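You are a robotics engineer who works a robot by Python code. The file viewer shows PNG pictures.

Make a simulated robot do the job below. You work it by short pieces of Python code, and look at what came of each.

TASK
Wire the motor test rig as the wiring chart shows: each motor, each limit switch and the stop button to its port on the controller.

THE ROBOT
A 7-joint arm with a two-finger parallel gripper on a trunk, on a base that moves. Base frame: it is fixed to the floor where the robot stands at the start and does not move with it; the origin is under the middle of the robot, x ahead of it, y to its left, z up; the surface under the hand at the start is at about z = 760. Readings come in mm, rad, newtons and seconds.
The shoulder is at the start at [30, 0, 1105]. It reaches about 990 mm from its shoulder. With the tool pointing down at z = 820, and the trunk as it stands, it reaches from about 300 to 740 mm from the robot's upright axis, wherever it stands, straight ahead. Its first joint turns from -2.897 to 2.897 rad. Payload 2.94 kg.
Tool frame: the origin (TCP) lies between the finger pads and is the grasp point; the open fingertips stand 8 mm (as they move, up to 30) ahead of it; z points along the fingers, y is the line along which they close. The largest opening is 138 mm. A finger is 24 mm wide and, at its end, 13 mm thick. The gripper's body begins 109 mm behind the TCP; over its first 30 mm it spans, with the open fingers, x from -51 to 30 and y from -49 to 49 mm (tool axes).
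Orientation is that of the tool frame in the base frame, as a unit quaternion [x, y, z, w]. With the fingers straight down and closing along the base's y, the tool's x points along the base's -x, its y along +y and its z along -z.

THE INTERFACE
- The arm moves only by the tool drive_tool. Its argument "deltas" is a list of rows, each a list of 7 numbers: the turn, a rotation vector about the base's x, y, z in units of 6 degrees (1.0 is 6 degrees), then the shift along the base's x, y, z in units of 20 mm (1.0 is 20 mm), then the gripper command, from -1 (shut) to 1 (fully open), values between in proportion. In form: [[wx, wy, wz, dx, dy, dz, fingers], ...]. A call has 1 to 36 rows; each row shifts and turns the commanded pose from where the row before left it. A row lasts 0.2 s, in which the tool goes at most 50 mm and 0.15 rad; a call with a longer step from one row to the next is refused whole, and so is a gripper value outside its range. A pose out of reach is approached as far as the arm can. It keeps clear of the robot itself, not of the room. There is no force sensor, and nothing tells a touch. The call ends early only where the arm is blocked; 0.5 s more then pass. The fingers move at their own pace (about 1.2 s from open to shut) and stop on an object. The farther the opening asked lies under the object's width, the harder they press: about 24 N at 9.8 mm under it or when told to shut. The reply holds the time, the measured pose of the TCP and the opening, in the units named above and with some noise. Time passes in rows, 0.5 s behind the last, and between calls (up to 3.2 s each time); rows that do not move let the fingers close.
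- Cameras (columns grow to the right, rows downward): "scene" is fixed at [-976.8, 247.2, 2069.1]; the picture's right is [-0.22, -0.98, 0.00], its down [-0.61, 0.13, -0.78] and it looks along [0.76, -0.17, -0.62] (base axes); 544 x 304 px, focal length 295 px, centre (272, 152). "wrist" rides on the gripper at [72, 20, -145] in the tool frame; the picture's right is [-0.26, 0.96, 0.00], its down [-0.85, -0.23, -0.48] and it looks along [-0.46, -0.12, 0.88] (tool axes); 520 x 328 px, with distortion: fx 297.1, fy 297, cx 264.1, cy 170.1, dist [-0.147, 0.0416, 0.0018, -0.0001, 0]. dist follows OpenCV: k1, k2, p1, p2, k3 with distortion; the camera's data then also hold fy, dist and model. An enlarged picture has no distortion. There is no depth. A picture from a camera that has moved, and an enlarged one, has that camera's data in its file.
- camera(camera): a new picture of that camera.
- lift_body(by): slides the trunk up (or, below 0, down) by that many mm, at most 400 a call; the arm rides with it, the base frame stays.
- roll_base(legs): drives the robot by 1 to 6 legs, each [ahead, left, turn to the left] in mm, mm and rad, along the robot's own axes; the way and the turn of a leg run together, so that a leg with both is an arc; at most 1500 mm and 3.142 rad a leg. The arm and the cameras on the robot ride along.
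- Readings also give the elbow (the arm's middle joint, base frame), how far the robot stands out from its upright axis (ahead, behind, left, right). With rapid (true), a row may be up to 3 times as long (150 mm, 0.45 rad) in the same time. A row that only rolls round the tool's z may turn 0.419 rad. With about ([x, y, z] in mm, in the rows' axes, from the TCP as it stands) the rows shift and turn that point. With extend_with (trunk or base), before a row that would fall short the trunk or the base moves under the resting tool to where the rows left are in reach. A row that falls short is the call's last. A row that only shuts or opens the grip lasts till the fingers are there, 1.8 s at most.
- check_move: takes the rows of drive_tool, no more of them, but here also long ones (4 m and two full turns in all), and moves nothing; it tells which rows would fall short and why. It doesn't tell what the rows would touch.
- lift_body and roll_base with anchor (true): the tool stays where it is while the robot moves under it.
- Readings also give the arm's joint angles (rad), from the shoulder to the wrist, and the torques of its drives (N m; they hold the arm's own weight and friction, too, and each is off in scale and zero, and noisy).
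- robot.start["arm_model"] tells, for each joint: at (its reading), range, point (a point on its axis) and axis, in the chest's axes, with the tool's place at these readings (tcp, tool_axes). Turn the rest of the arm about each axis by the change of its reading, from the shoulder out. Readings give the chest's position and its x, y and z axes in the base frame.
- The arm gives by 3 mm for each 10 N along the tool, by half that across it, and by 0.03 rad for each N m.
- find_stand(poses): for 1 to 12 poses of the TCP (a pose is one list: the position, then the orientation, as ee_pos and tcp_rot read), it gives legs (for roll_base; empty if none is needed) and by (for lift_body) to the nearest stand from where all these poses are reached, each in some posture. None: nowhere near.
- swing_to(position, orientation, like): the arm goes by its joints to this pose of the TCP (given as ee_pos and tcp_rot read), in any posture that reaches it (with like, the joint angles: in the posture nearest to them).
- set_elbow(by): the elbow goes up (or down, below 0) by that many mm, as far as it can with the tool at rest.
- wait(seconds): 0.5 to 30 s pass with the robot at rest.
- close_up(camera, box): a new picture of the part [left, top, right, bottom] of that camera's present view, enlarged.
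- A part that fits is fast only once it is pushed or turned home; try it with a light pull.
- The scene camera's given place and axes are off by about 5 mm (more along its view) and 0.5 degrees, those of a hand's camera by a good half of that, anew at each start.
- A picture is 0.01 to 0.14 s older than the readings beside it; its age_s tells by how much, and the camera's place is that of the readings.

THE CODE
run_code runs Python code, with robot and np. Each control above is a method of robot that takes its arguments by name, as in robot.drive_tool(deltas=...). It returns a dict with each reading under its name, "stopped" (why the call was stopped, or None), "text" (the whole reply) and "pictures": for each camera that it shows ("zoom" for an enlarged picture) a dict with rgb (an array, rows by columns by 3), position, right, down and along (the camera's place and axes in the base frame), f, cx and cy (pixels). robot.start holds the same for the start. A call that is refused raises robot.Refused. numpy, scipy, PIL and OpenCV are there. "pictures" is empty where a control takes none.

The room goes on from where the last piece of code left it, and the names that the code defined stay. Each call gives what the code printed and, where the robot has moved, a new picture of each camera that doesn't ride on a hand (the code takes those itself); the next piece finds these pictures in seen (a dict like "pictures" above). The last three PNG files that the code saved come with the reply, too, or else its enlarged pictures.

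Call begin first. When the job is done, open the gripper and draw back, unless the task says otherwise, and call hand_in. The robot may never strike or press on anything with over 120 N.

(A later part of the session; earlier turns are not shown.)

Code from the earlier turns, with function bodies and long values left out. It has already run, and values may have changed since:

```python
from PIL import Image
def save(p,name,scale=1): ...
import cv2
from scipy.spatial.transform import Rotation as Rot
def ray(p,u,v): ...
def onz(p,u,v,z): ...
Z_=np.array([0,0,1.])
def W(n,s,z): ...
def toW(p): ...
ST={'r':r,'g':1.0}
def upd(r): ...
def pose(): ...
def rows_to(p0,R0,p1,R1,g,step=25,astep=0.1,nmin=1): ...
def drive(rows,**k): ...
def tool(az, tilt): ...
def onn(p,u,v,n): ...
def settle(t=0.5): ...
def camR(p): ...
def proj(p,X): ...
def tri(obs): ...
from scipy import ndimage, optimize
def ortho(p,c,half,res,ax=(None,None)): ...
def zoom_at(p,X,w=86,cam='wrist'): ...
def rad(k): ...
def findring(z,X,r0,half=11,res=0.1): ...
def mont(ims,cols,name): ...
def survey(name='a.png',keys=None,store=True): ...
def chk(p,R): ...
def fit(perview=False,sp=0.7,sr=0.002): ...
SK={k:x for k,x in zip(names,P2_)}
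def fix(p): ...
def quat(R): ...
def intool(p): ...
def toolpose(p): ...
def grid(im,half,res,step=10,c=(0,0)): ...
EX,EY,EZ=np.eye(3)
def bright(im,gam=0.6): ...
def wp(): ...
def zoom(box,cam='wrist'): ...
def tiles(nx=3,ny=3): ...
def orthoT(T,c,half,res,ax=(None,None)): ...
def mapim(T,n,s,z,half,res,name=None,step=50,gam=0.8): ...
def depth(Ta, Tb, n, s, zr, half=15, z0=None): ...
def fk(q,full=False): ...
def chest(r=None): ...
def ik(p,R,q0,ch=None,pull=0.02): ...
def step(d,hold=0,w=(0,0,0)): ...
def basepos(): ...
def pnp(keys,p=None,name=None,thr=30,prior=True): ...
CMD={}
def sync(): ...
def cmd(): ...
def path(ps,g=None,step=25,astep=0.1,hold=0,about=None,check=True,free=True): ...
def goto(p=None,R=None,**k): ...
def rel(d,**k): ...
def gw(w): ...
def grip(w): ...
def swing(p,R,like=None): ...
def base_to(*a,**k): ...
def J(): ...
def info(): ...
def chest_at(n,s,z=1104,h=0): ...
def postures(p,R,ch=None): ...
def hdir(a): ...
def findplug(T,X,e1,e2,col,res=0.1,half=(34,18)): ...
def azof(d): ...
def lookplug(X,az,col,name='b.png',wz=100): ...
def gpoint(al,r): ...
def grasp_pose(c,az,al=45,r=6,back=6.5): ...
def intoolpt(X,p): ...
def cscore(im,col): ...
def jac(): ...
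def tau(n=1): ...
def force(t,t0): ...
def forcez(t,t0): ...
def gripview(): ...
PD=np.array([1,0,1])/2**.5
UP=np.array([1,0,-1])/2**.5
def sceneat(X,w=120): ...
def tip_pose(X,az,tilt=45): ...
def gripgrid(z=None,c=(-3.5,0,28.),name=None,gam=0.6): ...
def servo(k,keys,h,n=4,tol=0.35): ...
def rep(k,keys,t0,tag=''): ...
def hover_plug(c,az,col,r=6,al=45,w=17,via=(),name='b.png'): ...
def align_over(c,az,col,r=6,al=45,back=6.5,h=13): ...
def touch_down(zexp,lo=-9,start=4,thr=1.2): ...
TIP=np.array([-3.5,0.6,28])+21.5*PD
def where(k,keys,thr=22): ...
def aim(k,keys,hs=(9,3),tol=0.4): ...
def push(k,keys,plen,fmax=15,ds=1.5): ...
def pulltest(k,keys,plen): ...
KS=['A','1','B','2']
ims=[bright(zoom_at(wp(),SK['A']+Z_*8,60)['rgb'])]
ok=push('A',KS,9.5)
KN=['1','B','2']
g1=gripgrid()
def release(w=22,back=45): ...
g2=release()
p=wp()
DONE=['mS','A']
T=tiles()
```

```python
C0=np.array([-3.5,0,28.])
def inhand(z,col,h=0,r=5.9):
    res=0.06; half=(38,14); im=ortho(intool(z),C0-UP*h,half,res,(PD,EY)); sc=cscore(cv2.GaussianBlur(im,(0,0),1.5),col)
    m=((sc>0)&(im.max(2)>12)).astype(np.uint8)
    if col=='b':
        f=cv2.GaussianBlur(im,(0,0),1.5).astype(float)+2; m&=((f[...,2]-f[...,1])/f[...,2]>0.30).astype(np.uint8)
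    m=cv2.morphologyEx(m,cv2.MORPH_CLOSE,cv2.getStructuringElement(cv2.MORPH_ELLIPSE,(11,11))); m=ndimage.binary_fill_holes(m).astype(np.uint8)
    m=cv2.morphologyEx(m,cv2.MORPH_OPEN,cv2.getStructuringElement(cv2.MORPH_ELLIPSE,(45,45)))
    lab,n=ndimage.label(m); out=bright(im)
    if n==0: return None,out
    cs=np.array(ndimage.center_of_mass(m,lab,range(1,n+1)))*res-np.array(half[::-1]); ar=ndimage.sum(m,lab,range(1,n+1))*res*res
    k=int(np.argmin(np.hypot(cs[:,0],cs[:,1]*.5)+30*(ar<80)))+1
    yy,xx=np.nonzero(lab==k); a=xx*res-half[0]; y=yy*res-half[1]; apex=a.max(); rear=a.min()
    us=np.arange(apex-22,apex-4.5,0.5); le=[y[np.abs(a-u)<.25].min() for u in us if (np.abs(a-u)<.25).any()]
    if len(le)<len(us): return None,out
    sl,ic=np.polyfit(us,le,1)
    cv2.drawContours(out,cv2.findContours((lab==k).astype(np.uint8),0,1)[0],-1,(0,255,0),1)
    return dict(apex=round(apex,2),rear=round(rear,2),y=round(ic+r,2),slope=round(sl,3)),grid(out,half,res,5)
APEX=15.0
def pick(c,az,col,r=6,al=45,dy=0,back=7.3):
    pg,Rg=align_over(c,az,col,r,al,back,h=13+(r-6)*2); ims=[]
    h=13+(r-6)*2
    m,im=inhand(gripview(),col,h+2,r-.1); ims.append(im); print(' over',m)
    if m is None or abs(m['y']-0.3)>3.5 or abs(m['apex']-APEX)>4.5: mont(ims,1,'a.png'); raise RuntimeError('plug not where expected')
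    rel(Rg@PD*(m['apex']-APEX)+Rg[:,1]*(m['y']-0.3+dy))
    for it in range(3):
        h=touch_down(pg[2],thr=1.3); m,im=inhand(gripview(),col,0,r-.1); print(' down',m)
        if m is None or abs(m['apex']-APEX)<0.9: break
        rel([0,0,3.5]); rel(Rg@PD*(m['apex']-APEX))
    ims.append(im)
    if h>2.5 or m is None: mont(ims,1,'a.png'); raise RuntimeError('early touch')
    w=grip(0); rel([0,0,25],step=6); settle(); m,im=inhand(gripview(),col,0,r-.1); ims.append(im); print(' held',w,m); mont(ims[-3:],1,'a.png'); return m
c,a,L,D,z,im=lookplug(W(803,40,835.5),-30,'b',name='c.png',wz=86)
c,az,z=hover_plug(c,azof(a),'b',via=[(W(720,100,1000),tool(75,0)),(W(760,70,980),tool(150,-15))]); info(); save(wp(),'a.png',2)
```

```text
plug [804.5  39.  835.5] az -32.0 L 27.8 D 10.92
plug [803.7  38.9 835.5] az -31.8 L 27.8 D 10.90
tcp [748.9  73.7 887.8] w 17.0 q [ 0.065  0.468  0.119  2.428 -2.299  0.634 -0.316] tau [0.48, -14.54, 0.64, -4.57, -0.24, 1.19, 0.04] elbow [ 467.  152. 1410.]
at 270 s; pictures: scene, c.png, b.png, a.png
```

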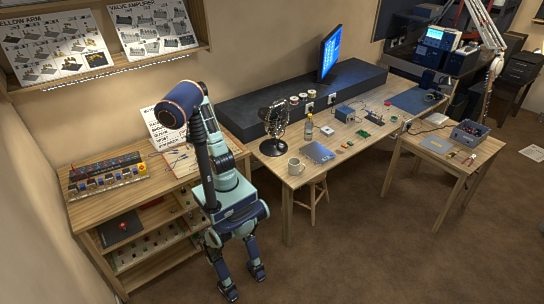

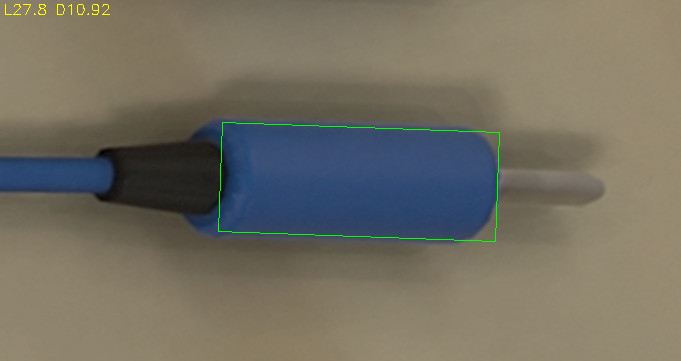

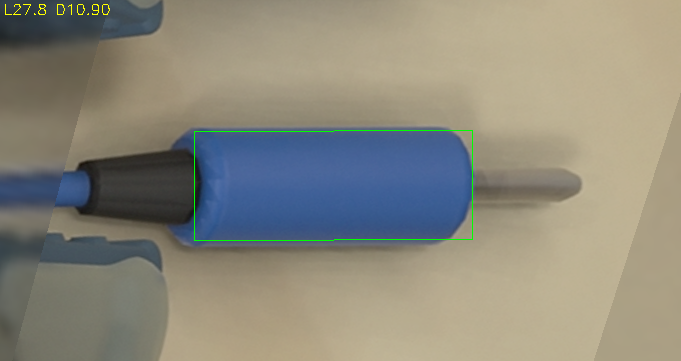

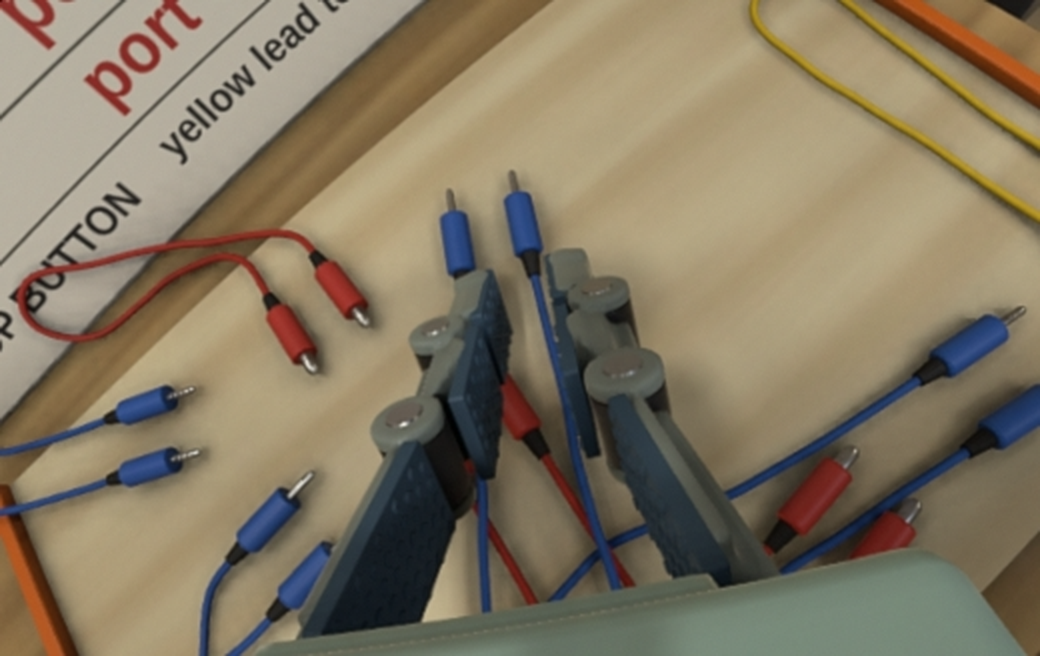

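```python
def cscore(im,col):
    f=im.astype(np.float32)+2; r,g,b=f[...,0],f[...,1],f[...,2]
    if col=='r': return np.minimum((r-np.maximum(g,b))/r-0.40, 0.17-(g-b)/r)
    if col=='b': return np.minimum((b-r)/b-0.25,(b-g)/b-0.24)
    if col=='y': return np.minimum((np.minimum(r,g)-b)/np.minimum(r,g)-0.62,(g/r-0.6))
m=pick(c,az,'b'); info()
```

```text
over {'apex': np.float64(15.1), 'rear': np.float64(-12.5), 'y': np.float64(0.52), 'slope': np.float64(0.002)}
 touch at -3.5 [0.6, -0.2, -0.0, -0.4, -0.2, 0.4, -0.3, 0.0, 0.4, 0.1, 4.4]
 down {'apex': np.float64(15.76), 'rear': np.float64(-12.14), 'y': np.float64(-1.24), 'slope': np.float64(0.034)}
 held 12.0 {'apex': np.float64(16.18), 'rear': np.float64(-11.84), 'y': np.float64(-0.64), 'slope': np.float64(0.084)}
tcp [786.2  49.2 880.3] w 12.0 q [ 0.096  0.531  0.068  2.313 -2.361  0.564 -0.333] tau [0.7, -15.34, 0.42, -5.13, -0.22, 1.32, 0.05] elbow [ 483.  144. 1398.]
at 283 s; pictures: scene, a.png
```

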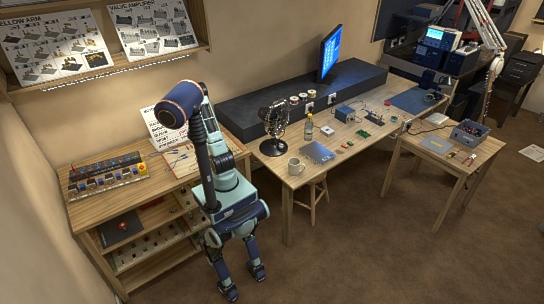

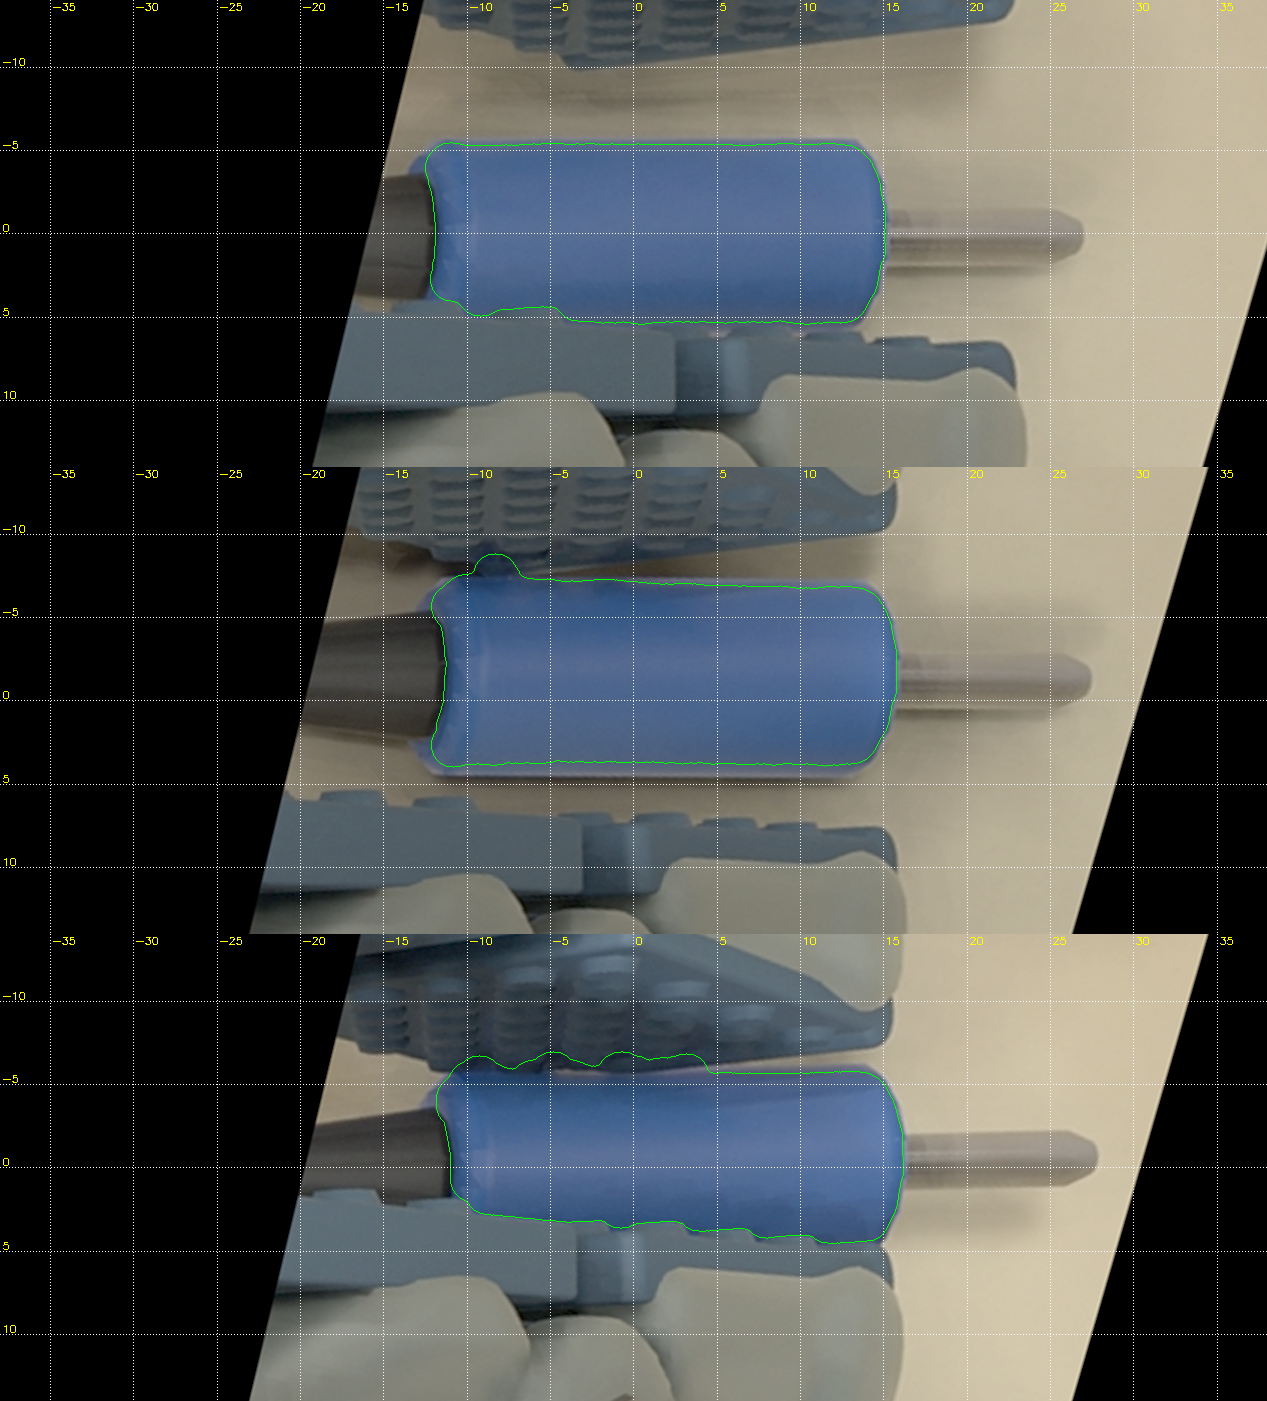

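```python
path([(W(775,60,1000),None),(W(770,60,1120),tool(148,-25))],step=12); settle(); ims=[wp()['rgb'],sceneat(W(750,60,1000),130)['rgb']]
path([(W(760,60,1285),tool(148,-15))],step=12); settle(1); ims+=[wp()['rgb'],sceneat(W(750,60,1000),130)['rgb']]
mont(ims,2,'a.png'); info()
```

```text
tcp [ 760.7   58.4 1287.4] w 12.0 q [ 0.185  0.159  0.038  1.236 -0.112  1.504 -2.731] tau [0.67, -13.54, 0.41, -9.12, -0.21, -0.47, 0.01] elbow [ 363.  146. 1455.]
at 293 s; pictures: scene, a.png
```

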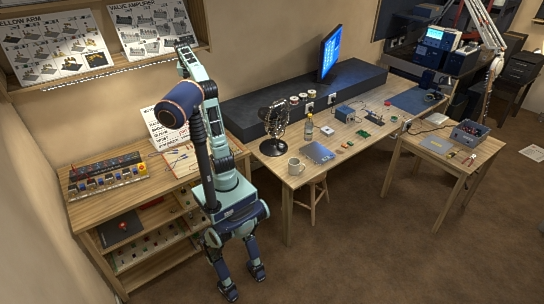

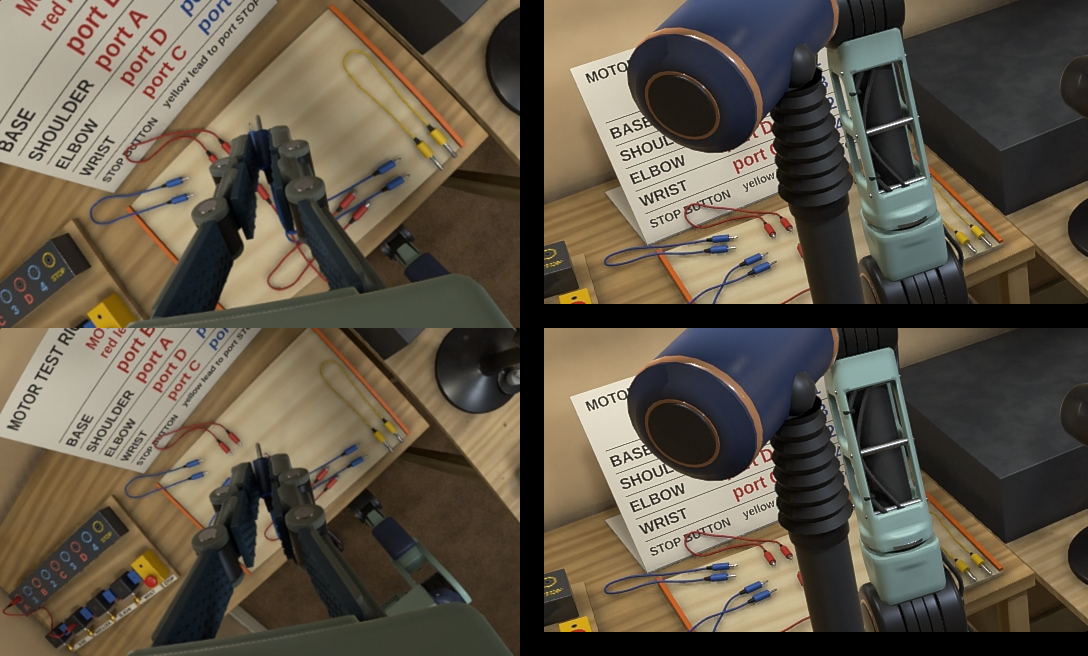

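```python
path([(W(700,100,1285),tool(70,-12)),(W(660,220,1285),tool(-20,-10))],step=12,astep=0.08); settle(1)
T=tiles(2,2); mapim(T,740,130,836,(280,170),0.5,'a.png'); save(sceneat(W(700,200,1000),130),'b.png',2); info()
```

```text
tcp [ 657.5  218.2 1286. ] w 12.0 q [-0.195  0.168 -0.127  1.213  0.099  1.927  0.45 ] tau [0.76, -12.61, 0.12, -7.95, 0.1, 0.31, 0.04] elbow [ 369.  174. 1452.]
at 303 s; pictures: scene, a.png, b.png
```

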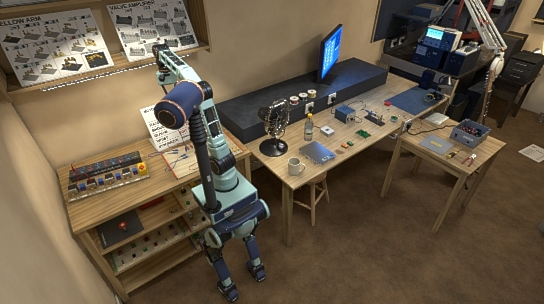

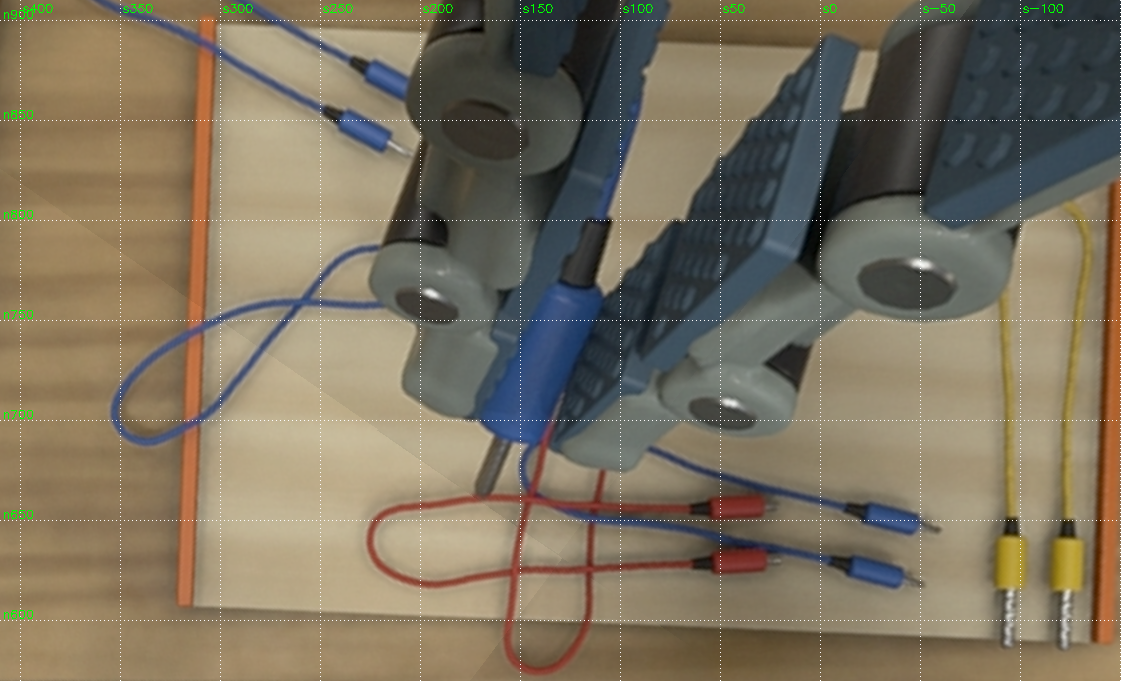

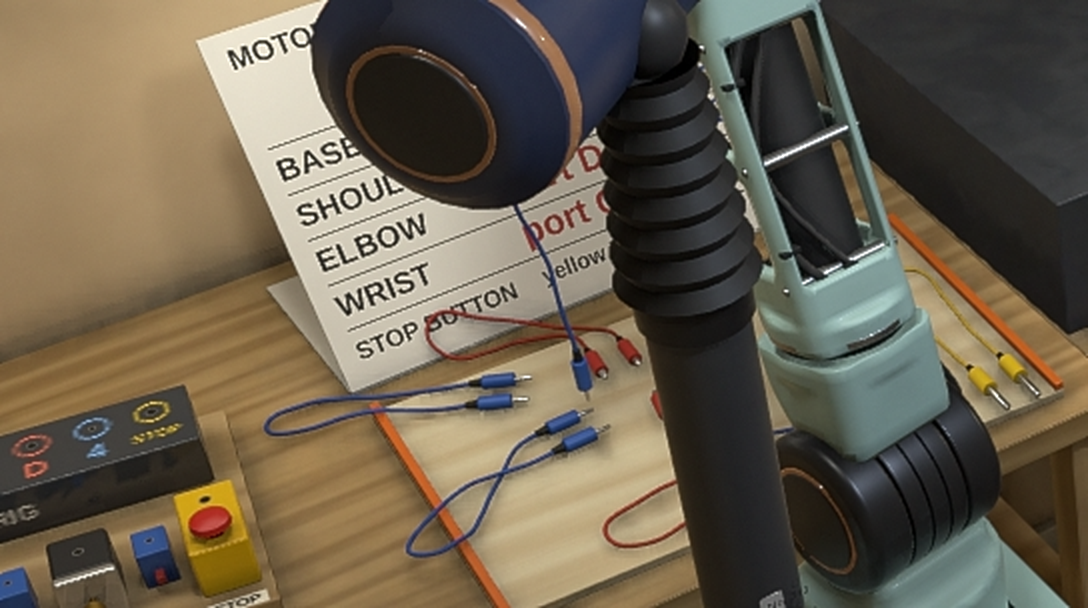

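```python
goto(W(650,160,1285),tool(-20,-10),step=12); base_to(245,480)
def lay(n,s,dz=0):
    path([(W(n,s,1265+dz),tool(-20,-15))],step=12); settle(1.5)
    path([(W(n,s+8,1215+dz),None),(W(n+3,s+38,1180+dz),None),(W(n+8,s+88,1130+dz),None)],step=10); settle(0.5)
lay(638,592); save(sceneat(W(700,620,900),110),'a.png',2); info()
```

```text
base [241.08  477.687   0.012]
tcp [ 646.6  680.1 1132.1] w 12.0 q [-0.37   0.258  0.003  1.552  0.175  1.525  0.71 ] tau [0.49, -14.6, 0.74, -8.61, 0.31, 0.36, 0.04] elbow [ 389.  525. 1443.]
at 318 s; pictures: scene, a.png
```

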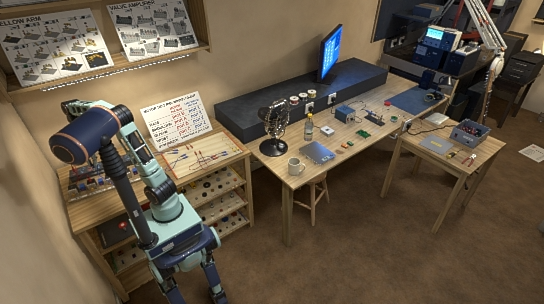

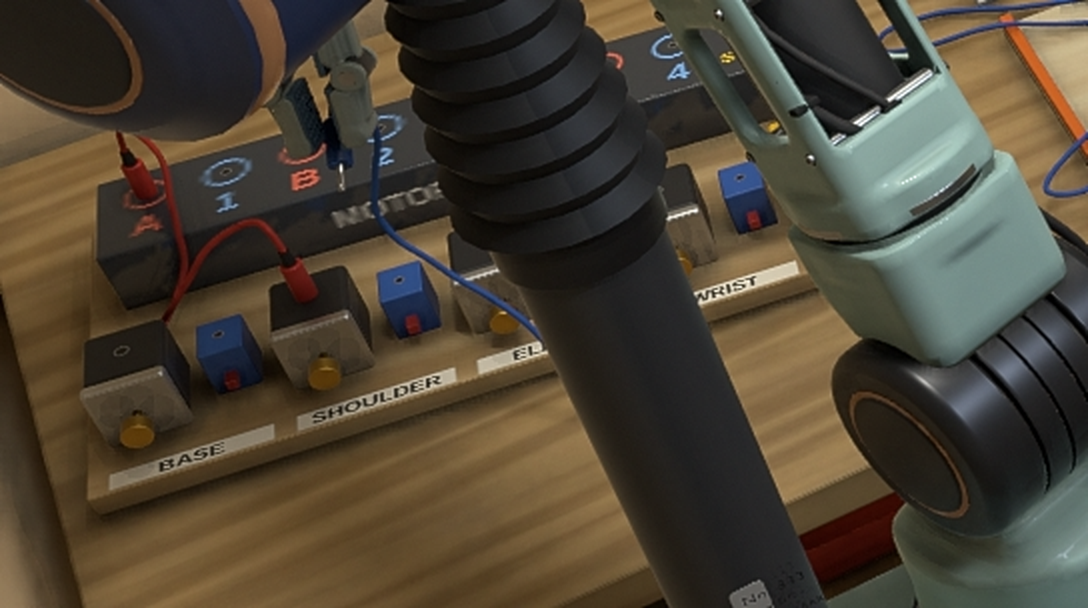

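```python
PAX=PD.copy()
def set_tip(a,y,slope=0,u=0):
    global TIP,PAX
    TIP=C0+a*PD+y*EY+u*UP; PAX=PD+slope*EY; PAX/=np.linalg.norm(PAX)
def tip_pose(X,az,tilt=45):
    R=tool(az,tilt); v=R@PAX; w=np.cross(v,-Z_); R=Rot.from_rotvec(w/max(np.linalg.norm(w),1e-9)*np.arcsin(np.linalg.norm(w))).as_matrix()@R
    return X-R@TIP,R
set_tip(27.5,-0.55,-0.02)
path([(W(690,735,1060),tool(-12,5)),(W(765,775,1000),tool(-3,30)),tip_pose(SK['sB']+Z_*45,0),tip_pose(SK['sB']+Z_*25,0)],step=12,astep=0.06); settle(); info()
save(wp(),'a.png',2); gripgrid(name='b.png');
```

```text
tcp [822.4 787.3 941.6] w 12.0 q [-1.183  0.67  -0.625  1.895 -1.11   0.164  1.866] tau [1.04, -17.29, -3.5, -6.96, -0.18, 0.31, 0.01] elbow [ 383.  698. 1370.]
at 324 s; pictures: scene, a.png, b.png
```

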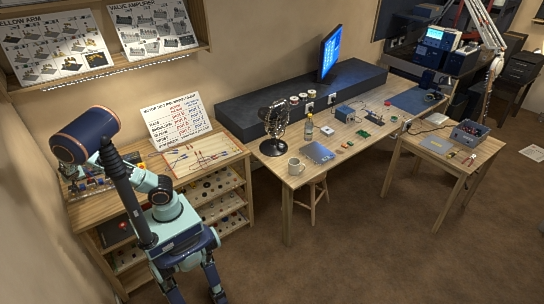

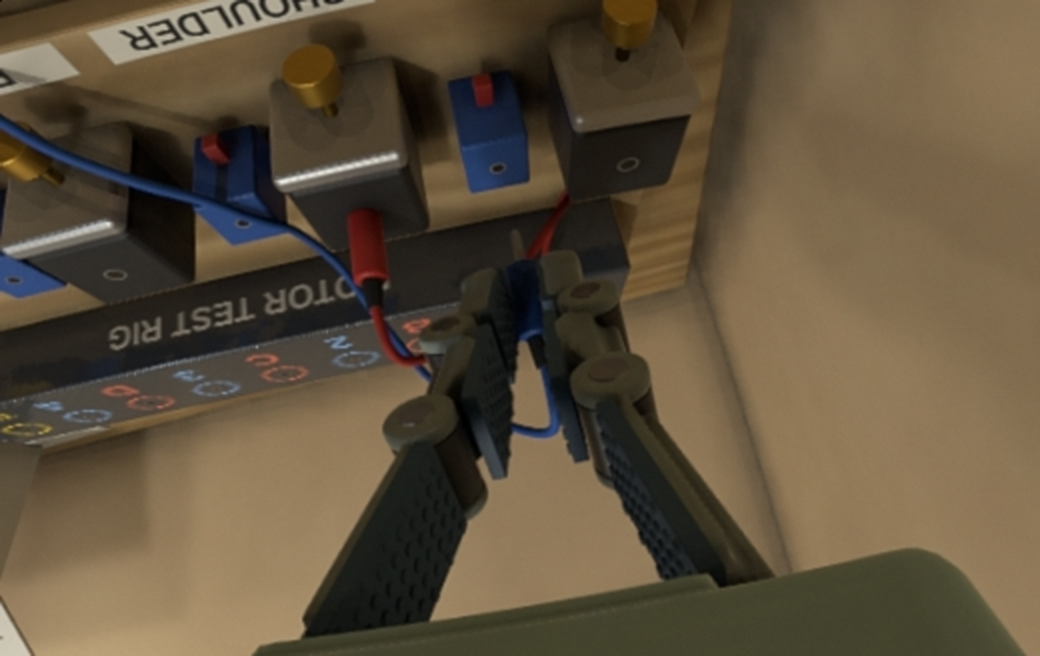

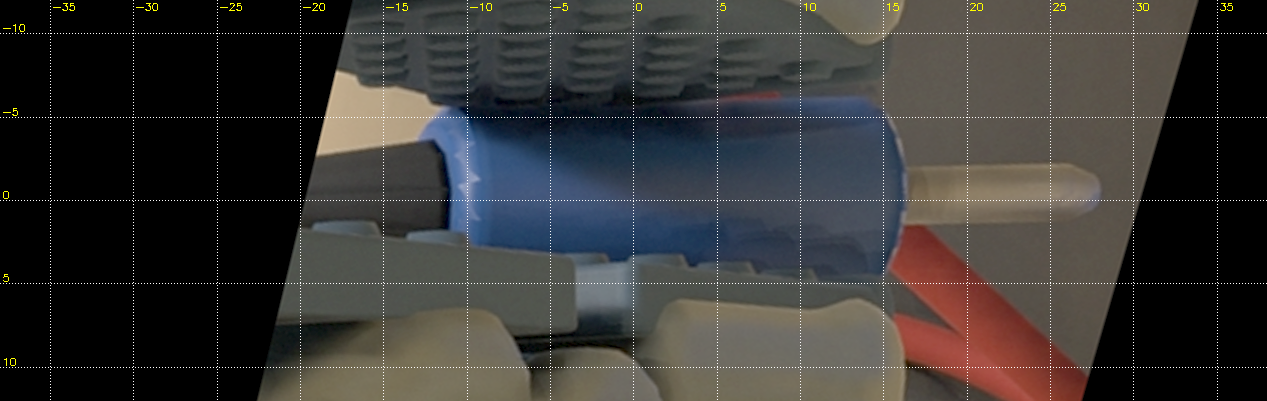

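```python
set_tip(27.7,-0.55,-0.02)
r=upd(robot.set_elbow(by=30)); info()
KS=['sB','mB','sS','mE','sE','C','2','3']
aim('sB',KS,tol=0.3); ims=[bright(zoom_at(wp(),SK['sB']+Z_*8,60)['rgb'])]
ok=push('sB',KS,14,fmax=14); ims.append(bright(zoom_at(wp(),SK['sB']+Z_*8,60)['rgb'])); mont(ims,2,'a.png'); gripgrid(name='b.png'); print(ok)
```

```text
tcp [820.6 788.  942.2] w 12.0 q [-0.883  0.59  -0.236  1.894 -1.466  0.358  2.089] tau [0.32, -18.36, -1.55, -7.6, -0.29, 0.52, 0.01] elbow [ 421.  651. 1386.]
 start [-0.6   0.62 26.1 ] {'sB': 0.02, 'mB': 0.04, 'sS': 0.03, 'mE': 0.04, 'C': 0.04, '2': 0.08, '3': 0.05}
  h 9 [ 1.86 -0.65  8.7 ] 7 0.06
  h 9 [-1.    0.1   8.53] 7 0.05
  h 9 [ 0.13 -0.34  8.66] 7 0.12
  h 3 [ 0.75 -0.85  3.81] 7 0.07
  h 3 [-0.66  0.22  2.23] 7 0.14
  h 3 [0.14 1.04 2.31] 7 0.08
  h 3 [-0.01  0.05  2.97] 7 0.08
    1.9 [-0.82  0.39  2.34] F [-0.   0.2 -0. ] Fz -0.2 6
    0.9 [0.62 0.76 0.99] F [ 0.4 -0.  -0.5] Fz -0.1 6
   -0.1 [-0.18 -0.58  0.4 ] F [ 0.8  0.1 -0.9] Fz -0.2 6
   -1.1 [-0.37 -0.6   0.01] F [ 0.   0.1 -0.3] Fz -0.3 6
   -2.1 [-0.43 -0.73 -1.14] F [ 0.6  0.3 -0.4] Fz -0.1 6
   -3.6 [-0.25 -0.28 -2.18] F [-0.5  0.3  1.2] Fz 0.6 6
   -5.1 [-0.29 -0.27 -3.19] F [0.5 0.7 1.6] Fz 1.6 6
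   -6.6 [-0.28 -0.24 -3.93] F [1.1 0.6 2. ] Fz 2.7 6
   -8.1 [-0.3  -0.26 -4.56] F [-0.1  0.2  4.2] Fz 4.0 6
   -9.6 [-0.12 -0.22 -6.66] F [-0.3  0.2  3.7] Fz 3.3 6
  -11.1 [-0.17 -0.24 -7.5 ] F [0.3 0.6 3.8] Fz 3.7 6
  -12.6 [-0.14 -0.2  -8.07] F [0.1 0.3 5.6] Fz 5.5 6
  -14.1 [-0.08 -0.22 -8.65] F [0.1 0.3 7.3] Fz 7.2 6
  -15.6 [ 1.06 -0.41 -9.55] F [-0.6  0.   9.7] Fz 9.2 6
  -17.1 [ 1.07 -0.39 -9.78] F [ 1.2 -0.1 10.7] Fz 11.8 6
  -18.6 [  0.98  -0.38 -12.03] F [ 0.7 -0.6  9.9] Fz 10.9 5
  -20.1 [  0.9   -0.35 -13.27] F [ 0.3 -0.1  9.2] Fz 9.6 6
  -21.6 [  0.89  -0.36 -14.11] F [ 0.8 -0.2 11. ] Fz 11.8 6
  -23.1 [  0.89  -0.35 -14.1 ] F [-0.4 -0.  13.4] Fz 13.1 5
True
at 339 s; pictures: scene, a.png, b.png
```

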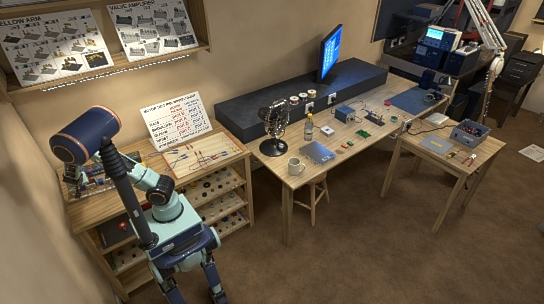

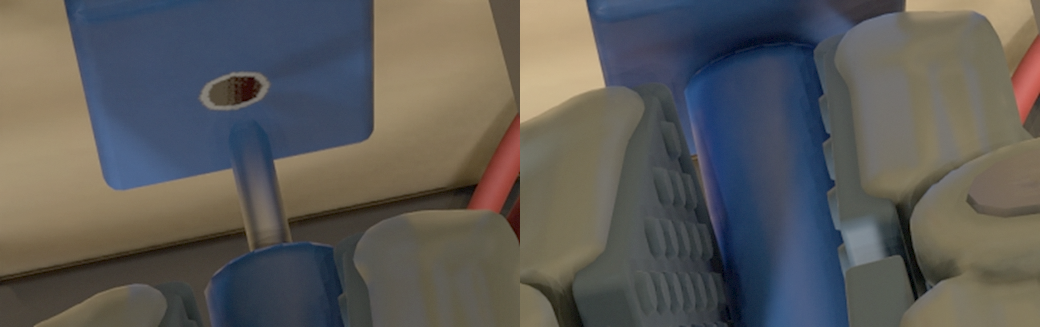

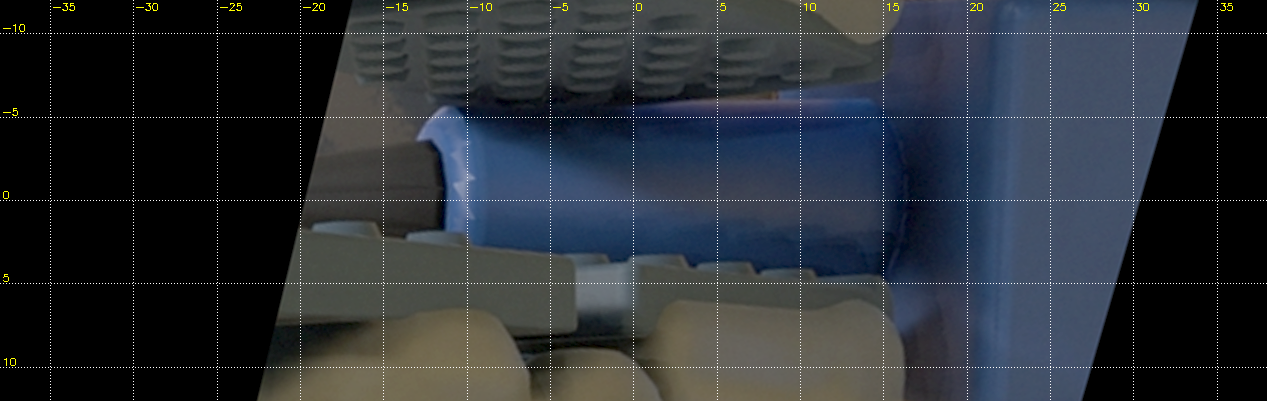

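```python
def finish(k,keys,plen,w=20,back=45,fend=15.5):
    kn=[x for x in keys if x!=k]
    for i in range(3):
        if forcez(tau(1),ST['t0'])>fend-0.7: break
        rel([0,0,-1.2],free=False); d,fz,f=rep(k,kn,ST['t0'])
    pulltest(k,keys,plen); g=release(w,back); DONE.append(k)
    return bright(zoom_at(wp(),SK[k]+Z_*15,100)['rgb'])
im=finish('sB',KS,14,w=18); Image.fromarray(im).save('a.png')
def overview(n=690,s=660,z=1040):
    goto(W(n,s,z),tool(0,-5),g=gw(138)); settle(); T=tiles(2,2); mapim(T,790,s-20,829,(260,210),0.45,'c.png'); return T
goto(W(730,740,1020),tool(0,20)); T=overview(); info()
```

```text
cmd -24.3 [  0.93  -0.29 -14.13] F [-1.2  0.1 15.7] Fz 14.6
 cmd -25.5 [  1.09  -0.24 -14.19] F [-2.3 -0.4 17.8] Fz 16.0
 pull -4.2 N: depth -14.19 -> -14.57
 rest 1.0
tcp [ 690.2  657.7 1042.9] w 137.5 q [-0.147  0.337  0.288  1.691 -0.061  1.206  0.461] tau [0.27, -15.27, 1.48, -8.39, 0.04, 0.1, 0.06] elbow [ 419.  508. 1433.]
at 349 s; pictures: scene, a.png, c.png
```

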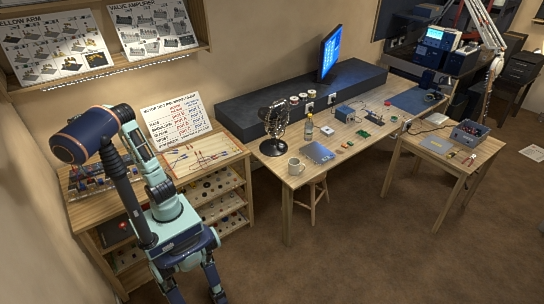

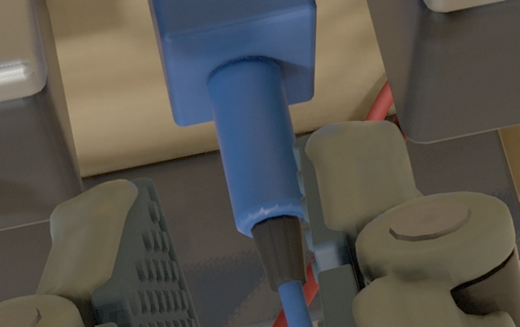

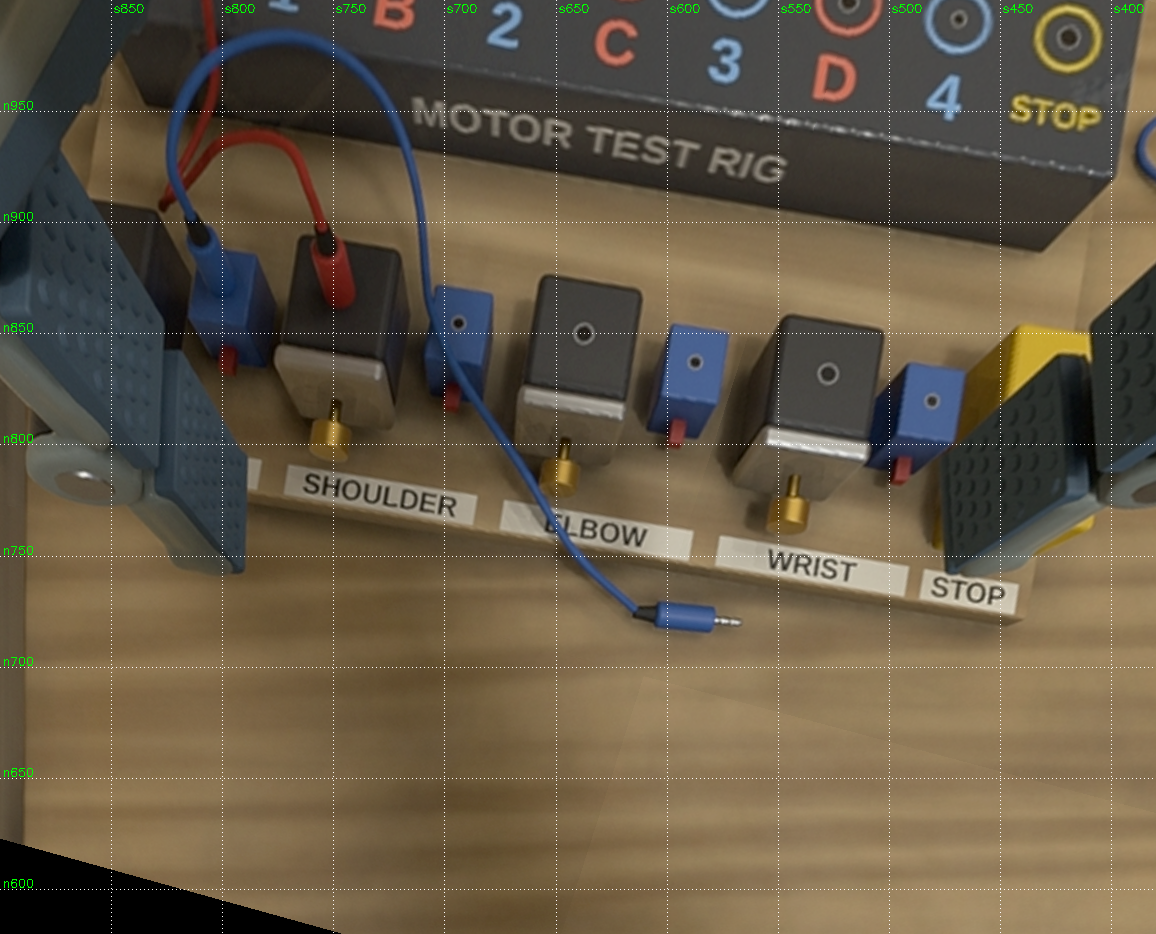

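```python
c,a,L,D,z,im=lookplug(W(722,592,827.5),-95,'b',name='b.png',wz=86); az=azof(a)
def plate_gap(c):
    w=toW(c); return (738+(w[1]-563)*0.1637-w[0])*0.987
print('gap',plate_gap(c))
def approach(c,az,r=6,al=45,w=17,via=()):
    pg,Rg=grasp_pose(c,az,al,r); path(list(via)+[(pg+Z_*70-hdir(az)*5,Rg)],g=gw(w),step=18,astep=0.08)
approach(c,az,w=20,via=[(W(700,610,1010),tool(50,-15))]); info()
save(sceneat(W(740,750,1000),110),'c.png',2)
m=pick(c,az,'b',dy=3.8); info()
```

```text
plug [722.8 591.2 827.5] az -95.7 L 26.8 D 11.71
gap 19.610784503568205
tcp [725.4 614.4 920.3] w 19.4 q [-0.396  0.866  0.304  1.456 -0.752  1.541 -0.485] tau [1.09, -21.25, 1.88, -5.89, -0.51, 1.04, 0.1] elbow [ 540.  603. 1311.]
 over {'apex': np.float64(15.76), 'rear': np.float64(-11.18), 'y': np.float64(1.51), 'slope': np.float64(-0.006)}
 touch at -2.5 [0.2, 0.1, -0.0, 0.2, -0.1, 0.3, -0.2, 0.0, 1.0, 2.2]
 down {'apex': np.float64(14.56), 'rear': np.float64(-12.74), 'y': np.float64(-3.05), 'slope': np.float64(0.042)}
 held 12.0 {'apex': np.float64(13.78), 'rear': np.float64(-13.22), 'y': np.float64(0.5), 'slope': np.float64(0.062)}
tcp [720.9 610.  872.5] w 12.0 q [-0.393  0.932  0.304  1.487 -0.784  1.468 -0.426] tau [0.64, -20.89, 1.97, -5.88, -0.55, 1.16, 0.04] elbow [ 551.  610. 1293.]
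at 366 s; pictures: scene, b.png, c.png, a.png
```

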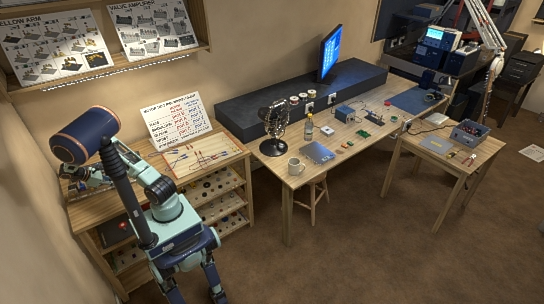

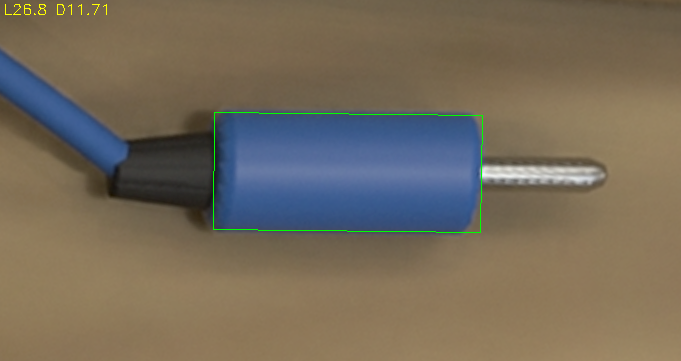

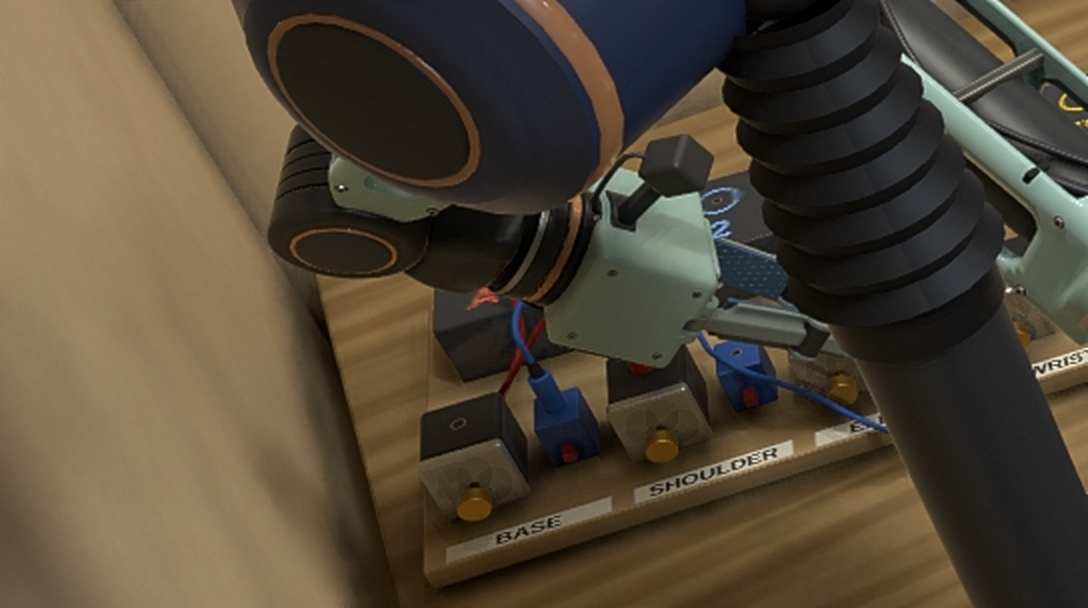

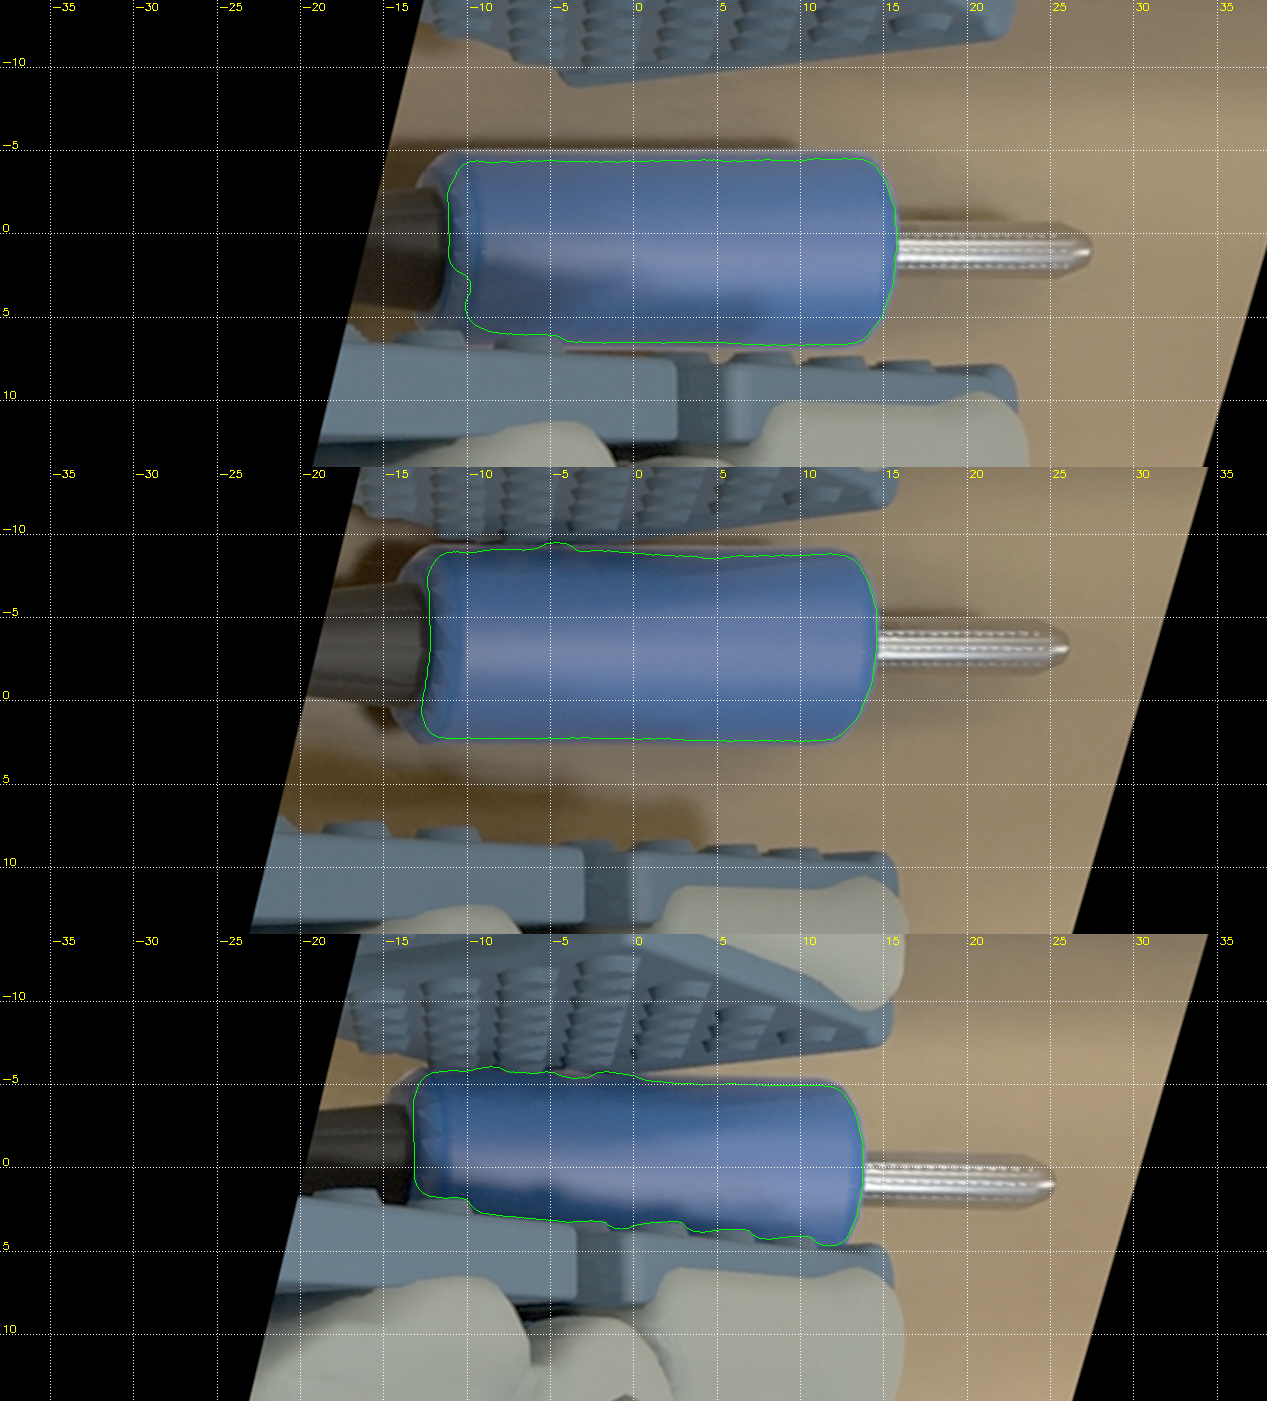

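```python
set_tip(25.05,0.85,0.018)
path([(W(730,610,980),None),(W(800,630,1040),tool(68,0)),(W(890,680,1040),tool(60,35)),tip_pose(SK['1']+Z_*60,58),tip_pose(SK['1']+Z_*25,58)],step=12,astep=0.06); settle(); info()
save(wp(),'a.png',2); gripgrid(name='b.png'); save(sceneat(W(880,720,930),100),'c.png',2)
```

```text
tcp [970.5 736.3 951. ] w 12.0 q [ 0.264  0.974  0.719  1.335  0.084  0.445 -1.042] tau [0.62, -22.27, 6.19, -7.62, 0.43, -0.77, 0.04] elbow [ 581.  423. 1284.]
at 377 s; pictures: scene, a.png, b.png, c.png
```

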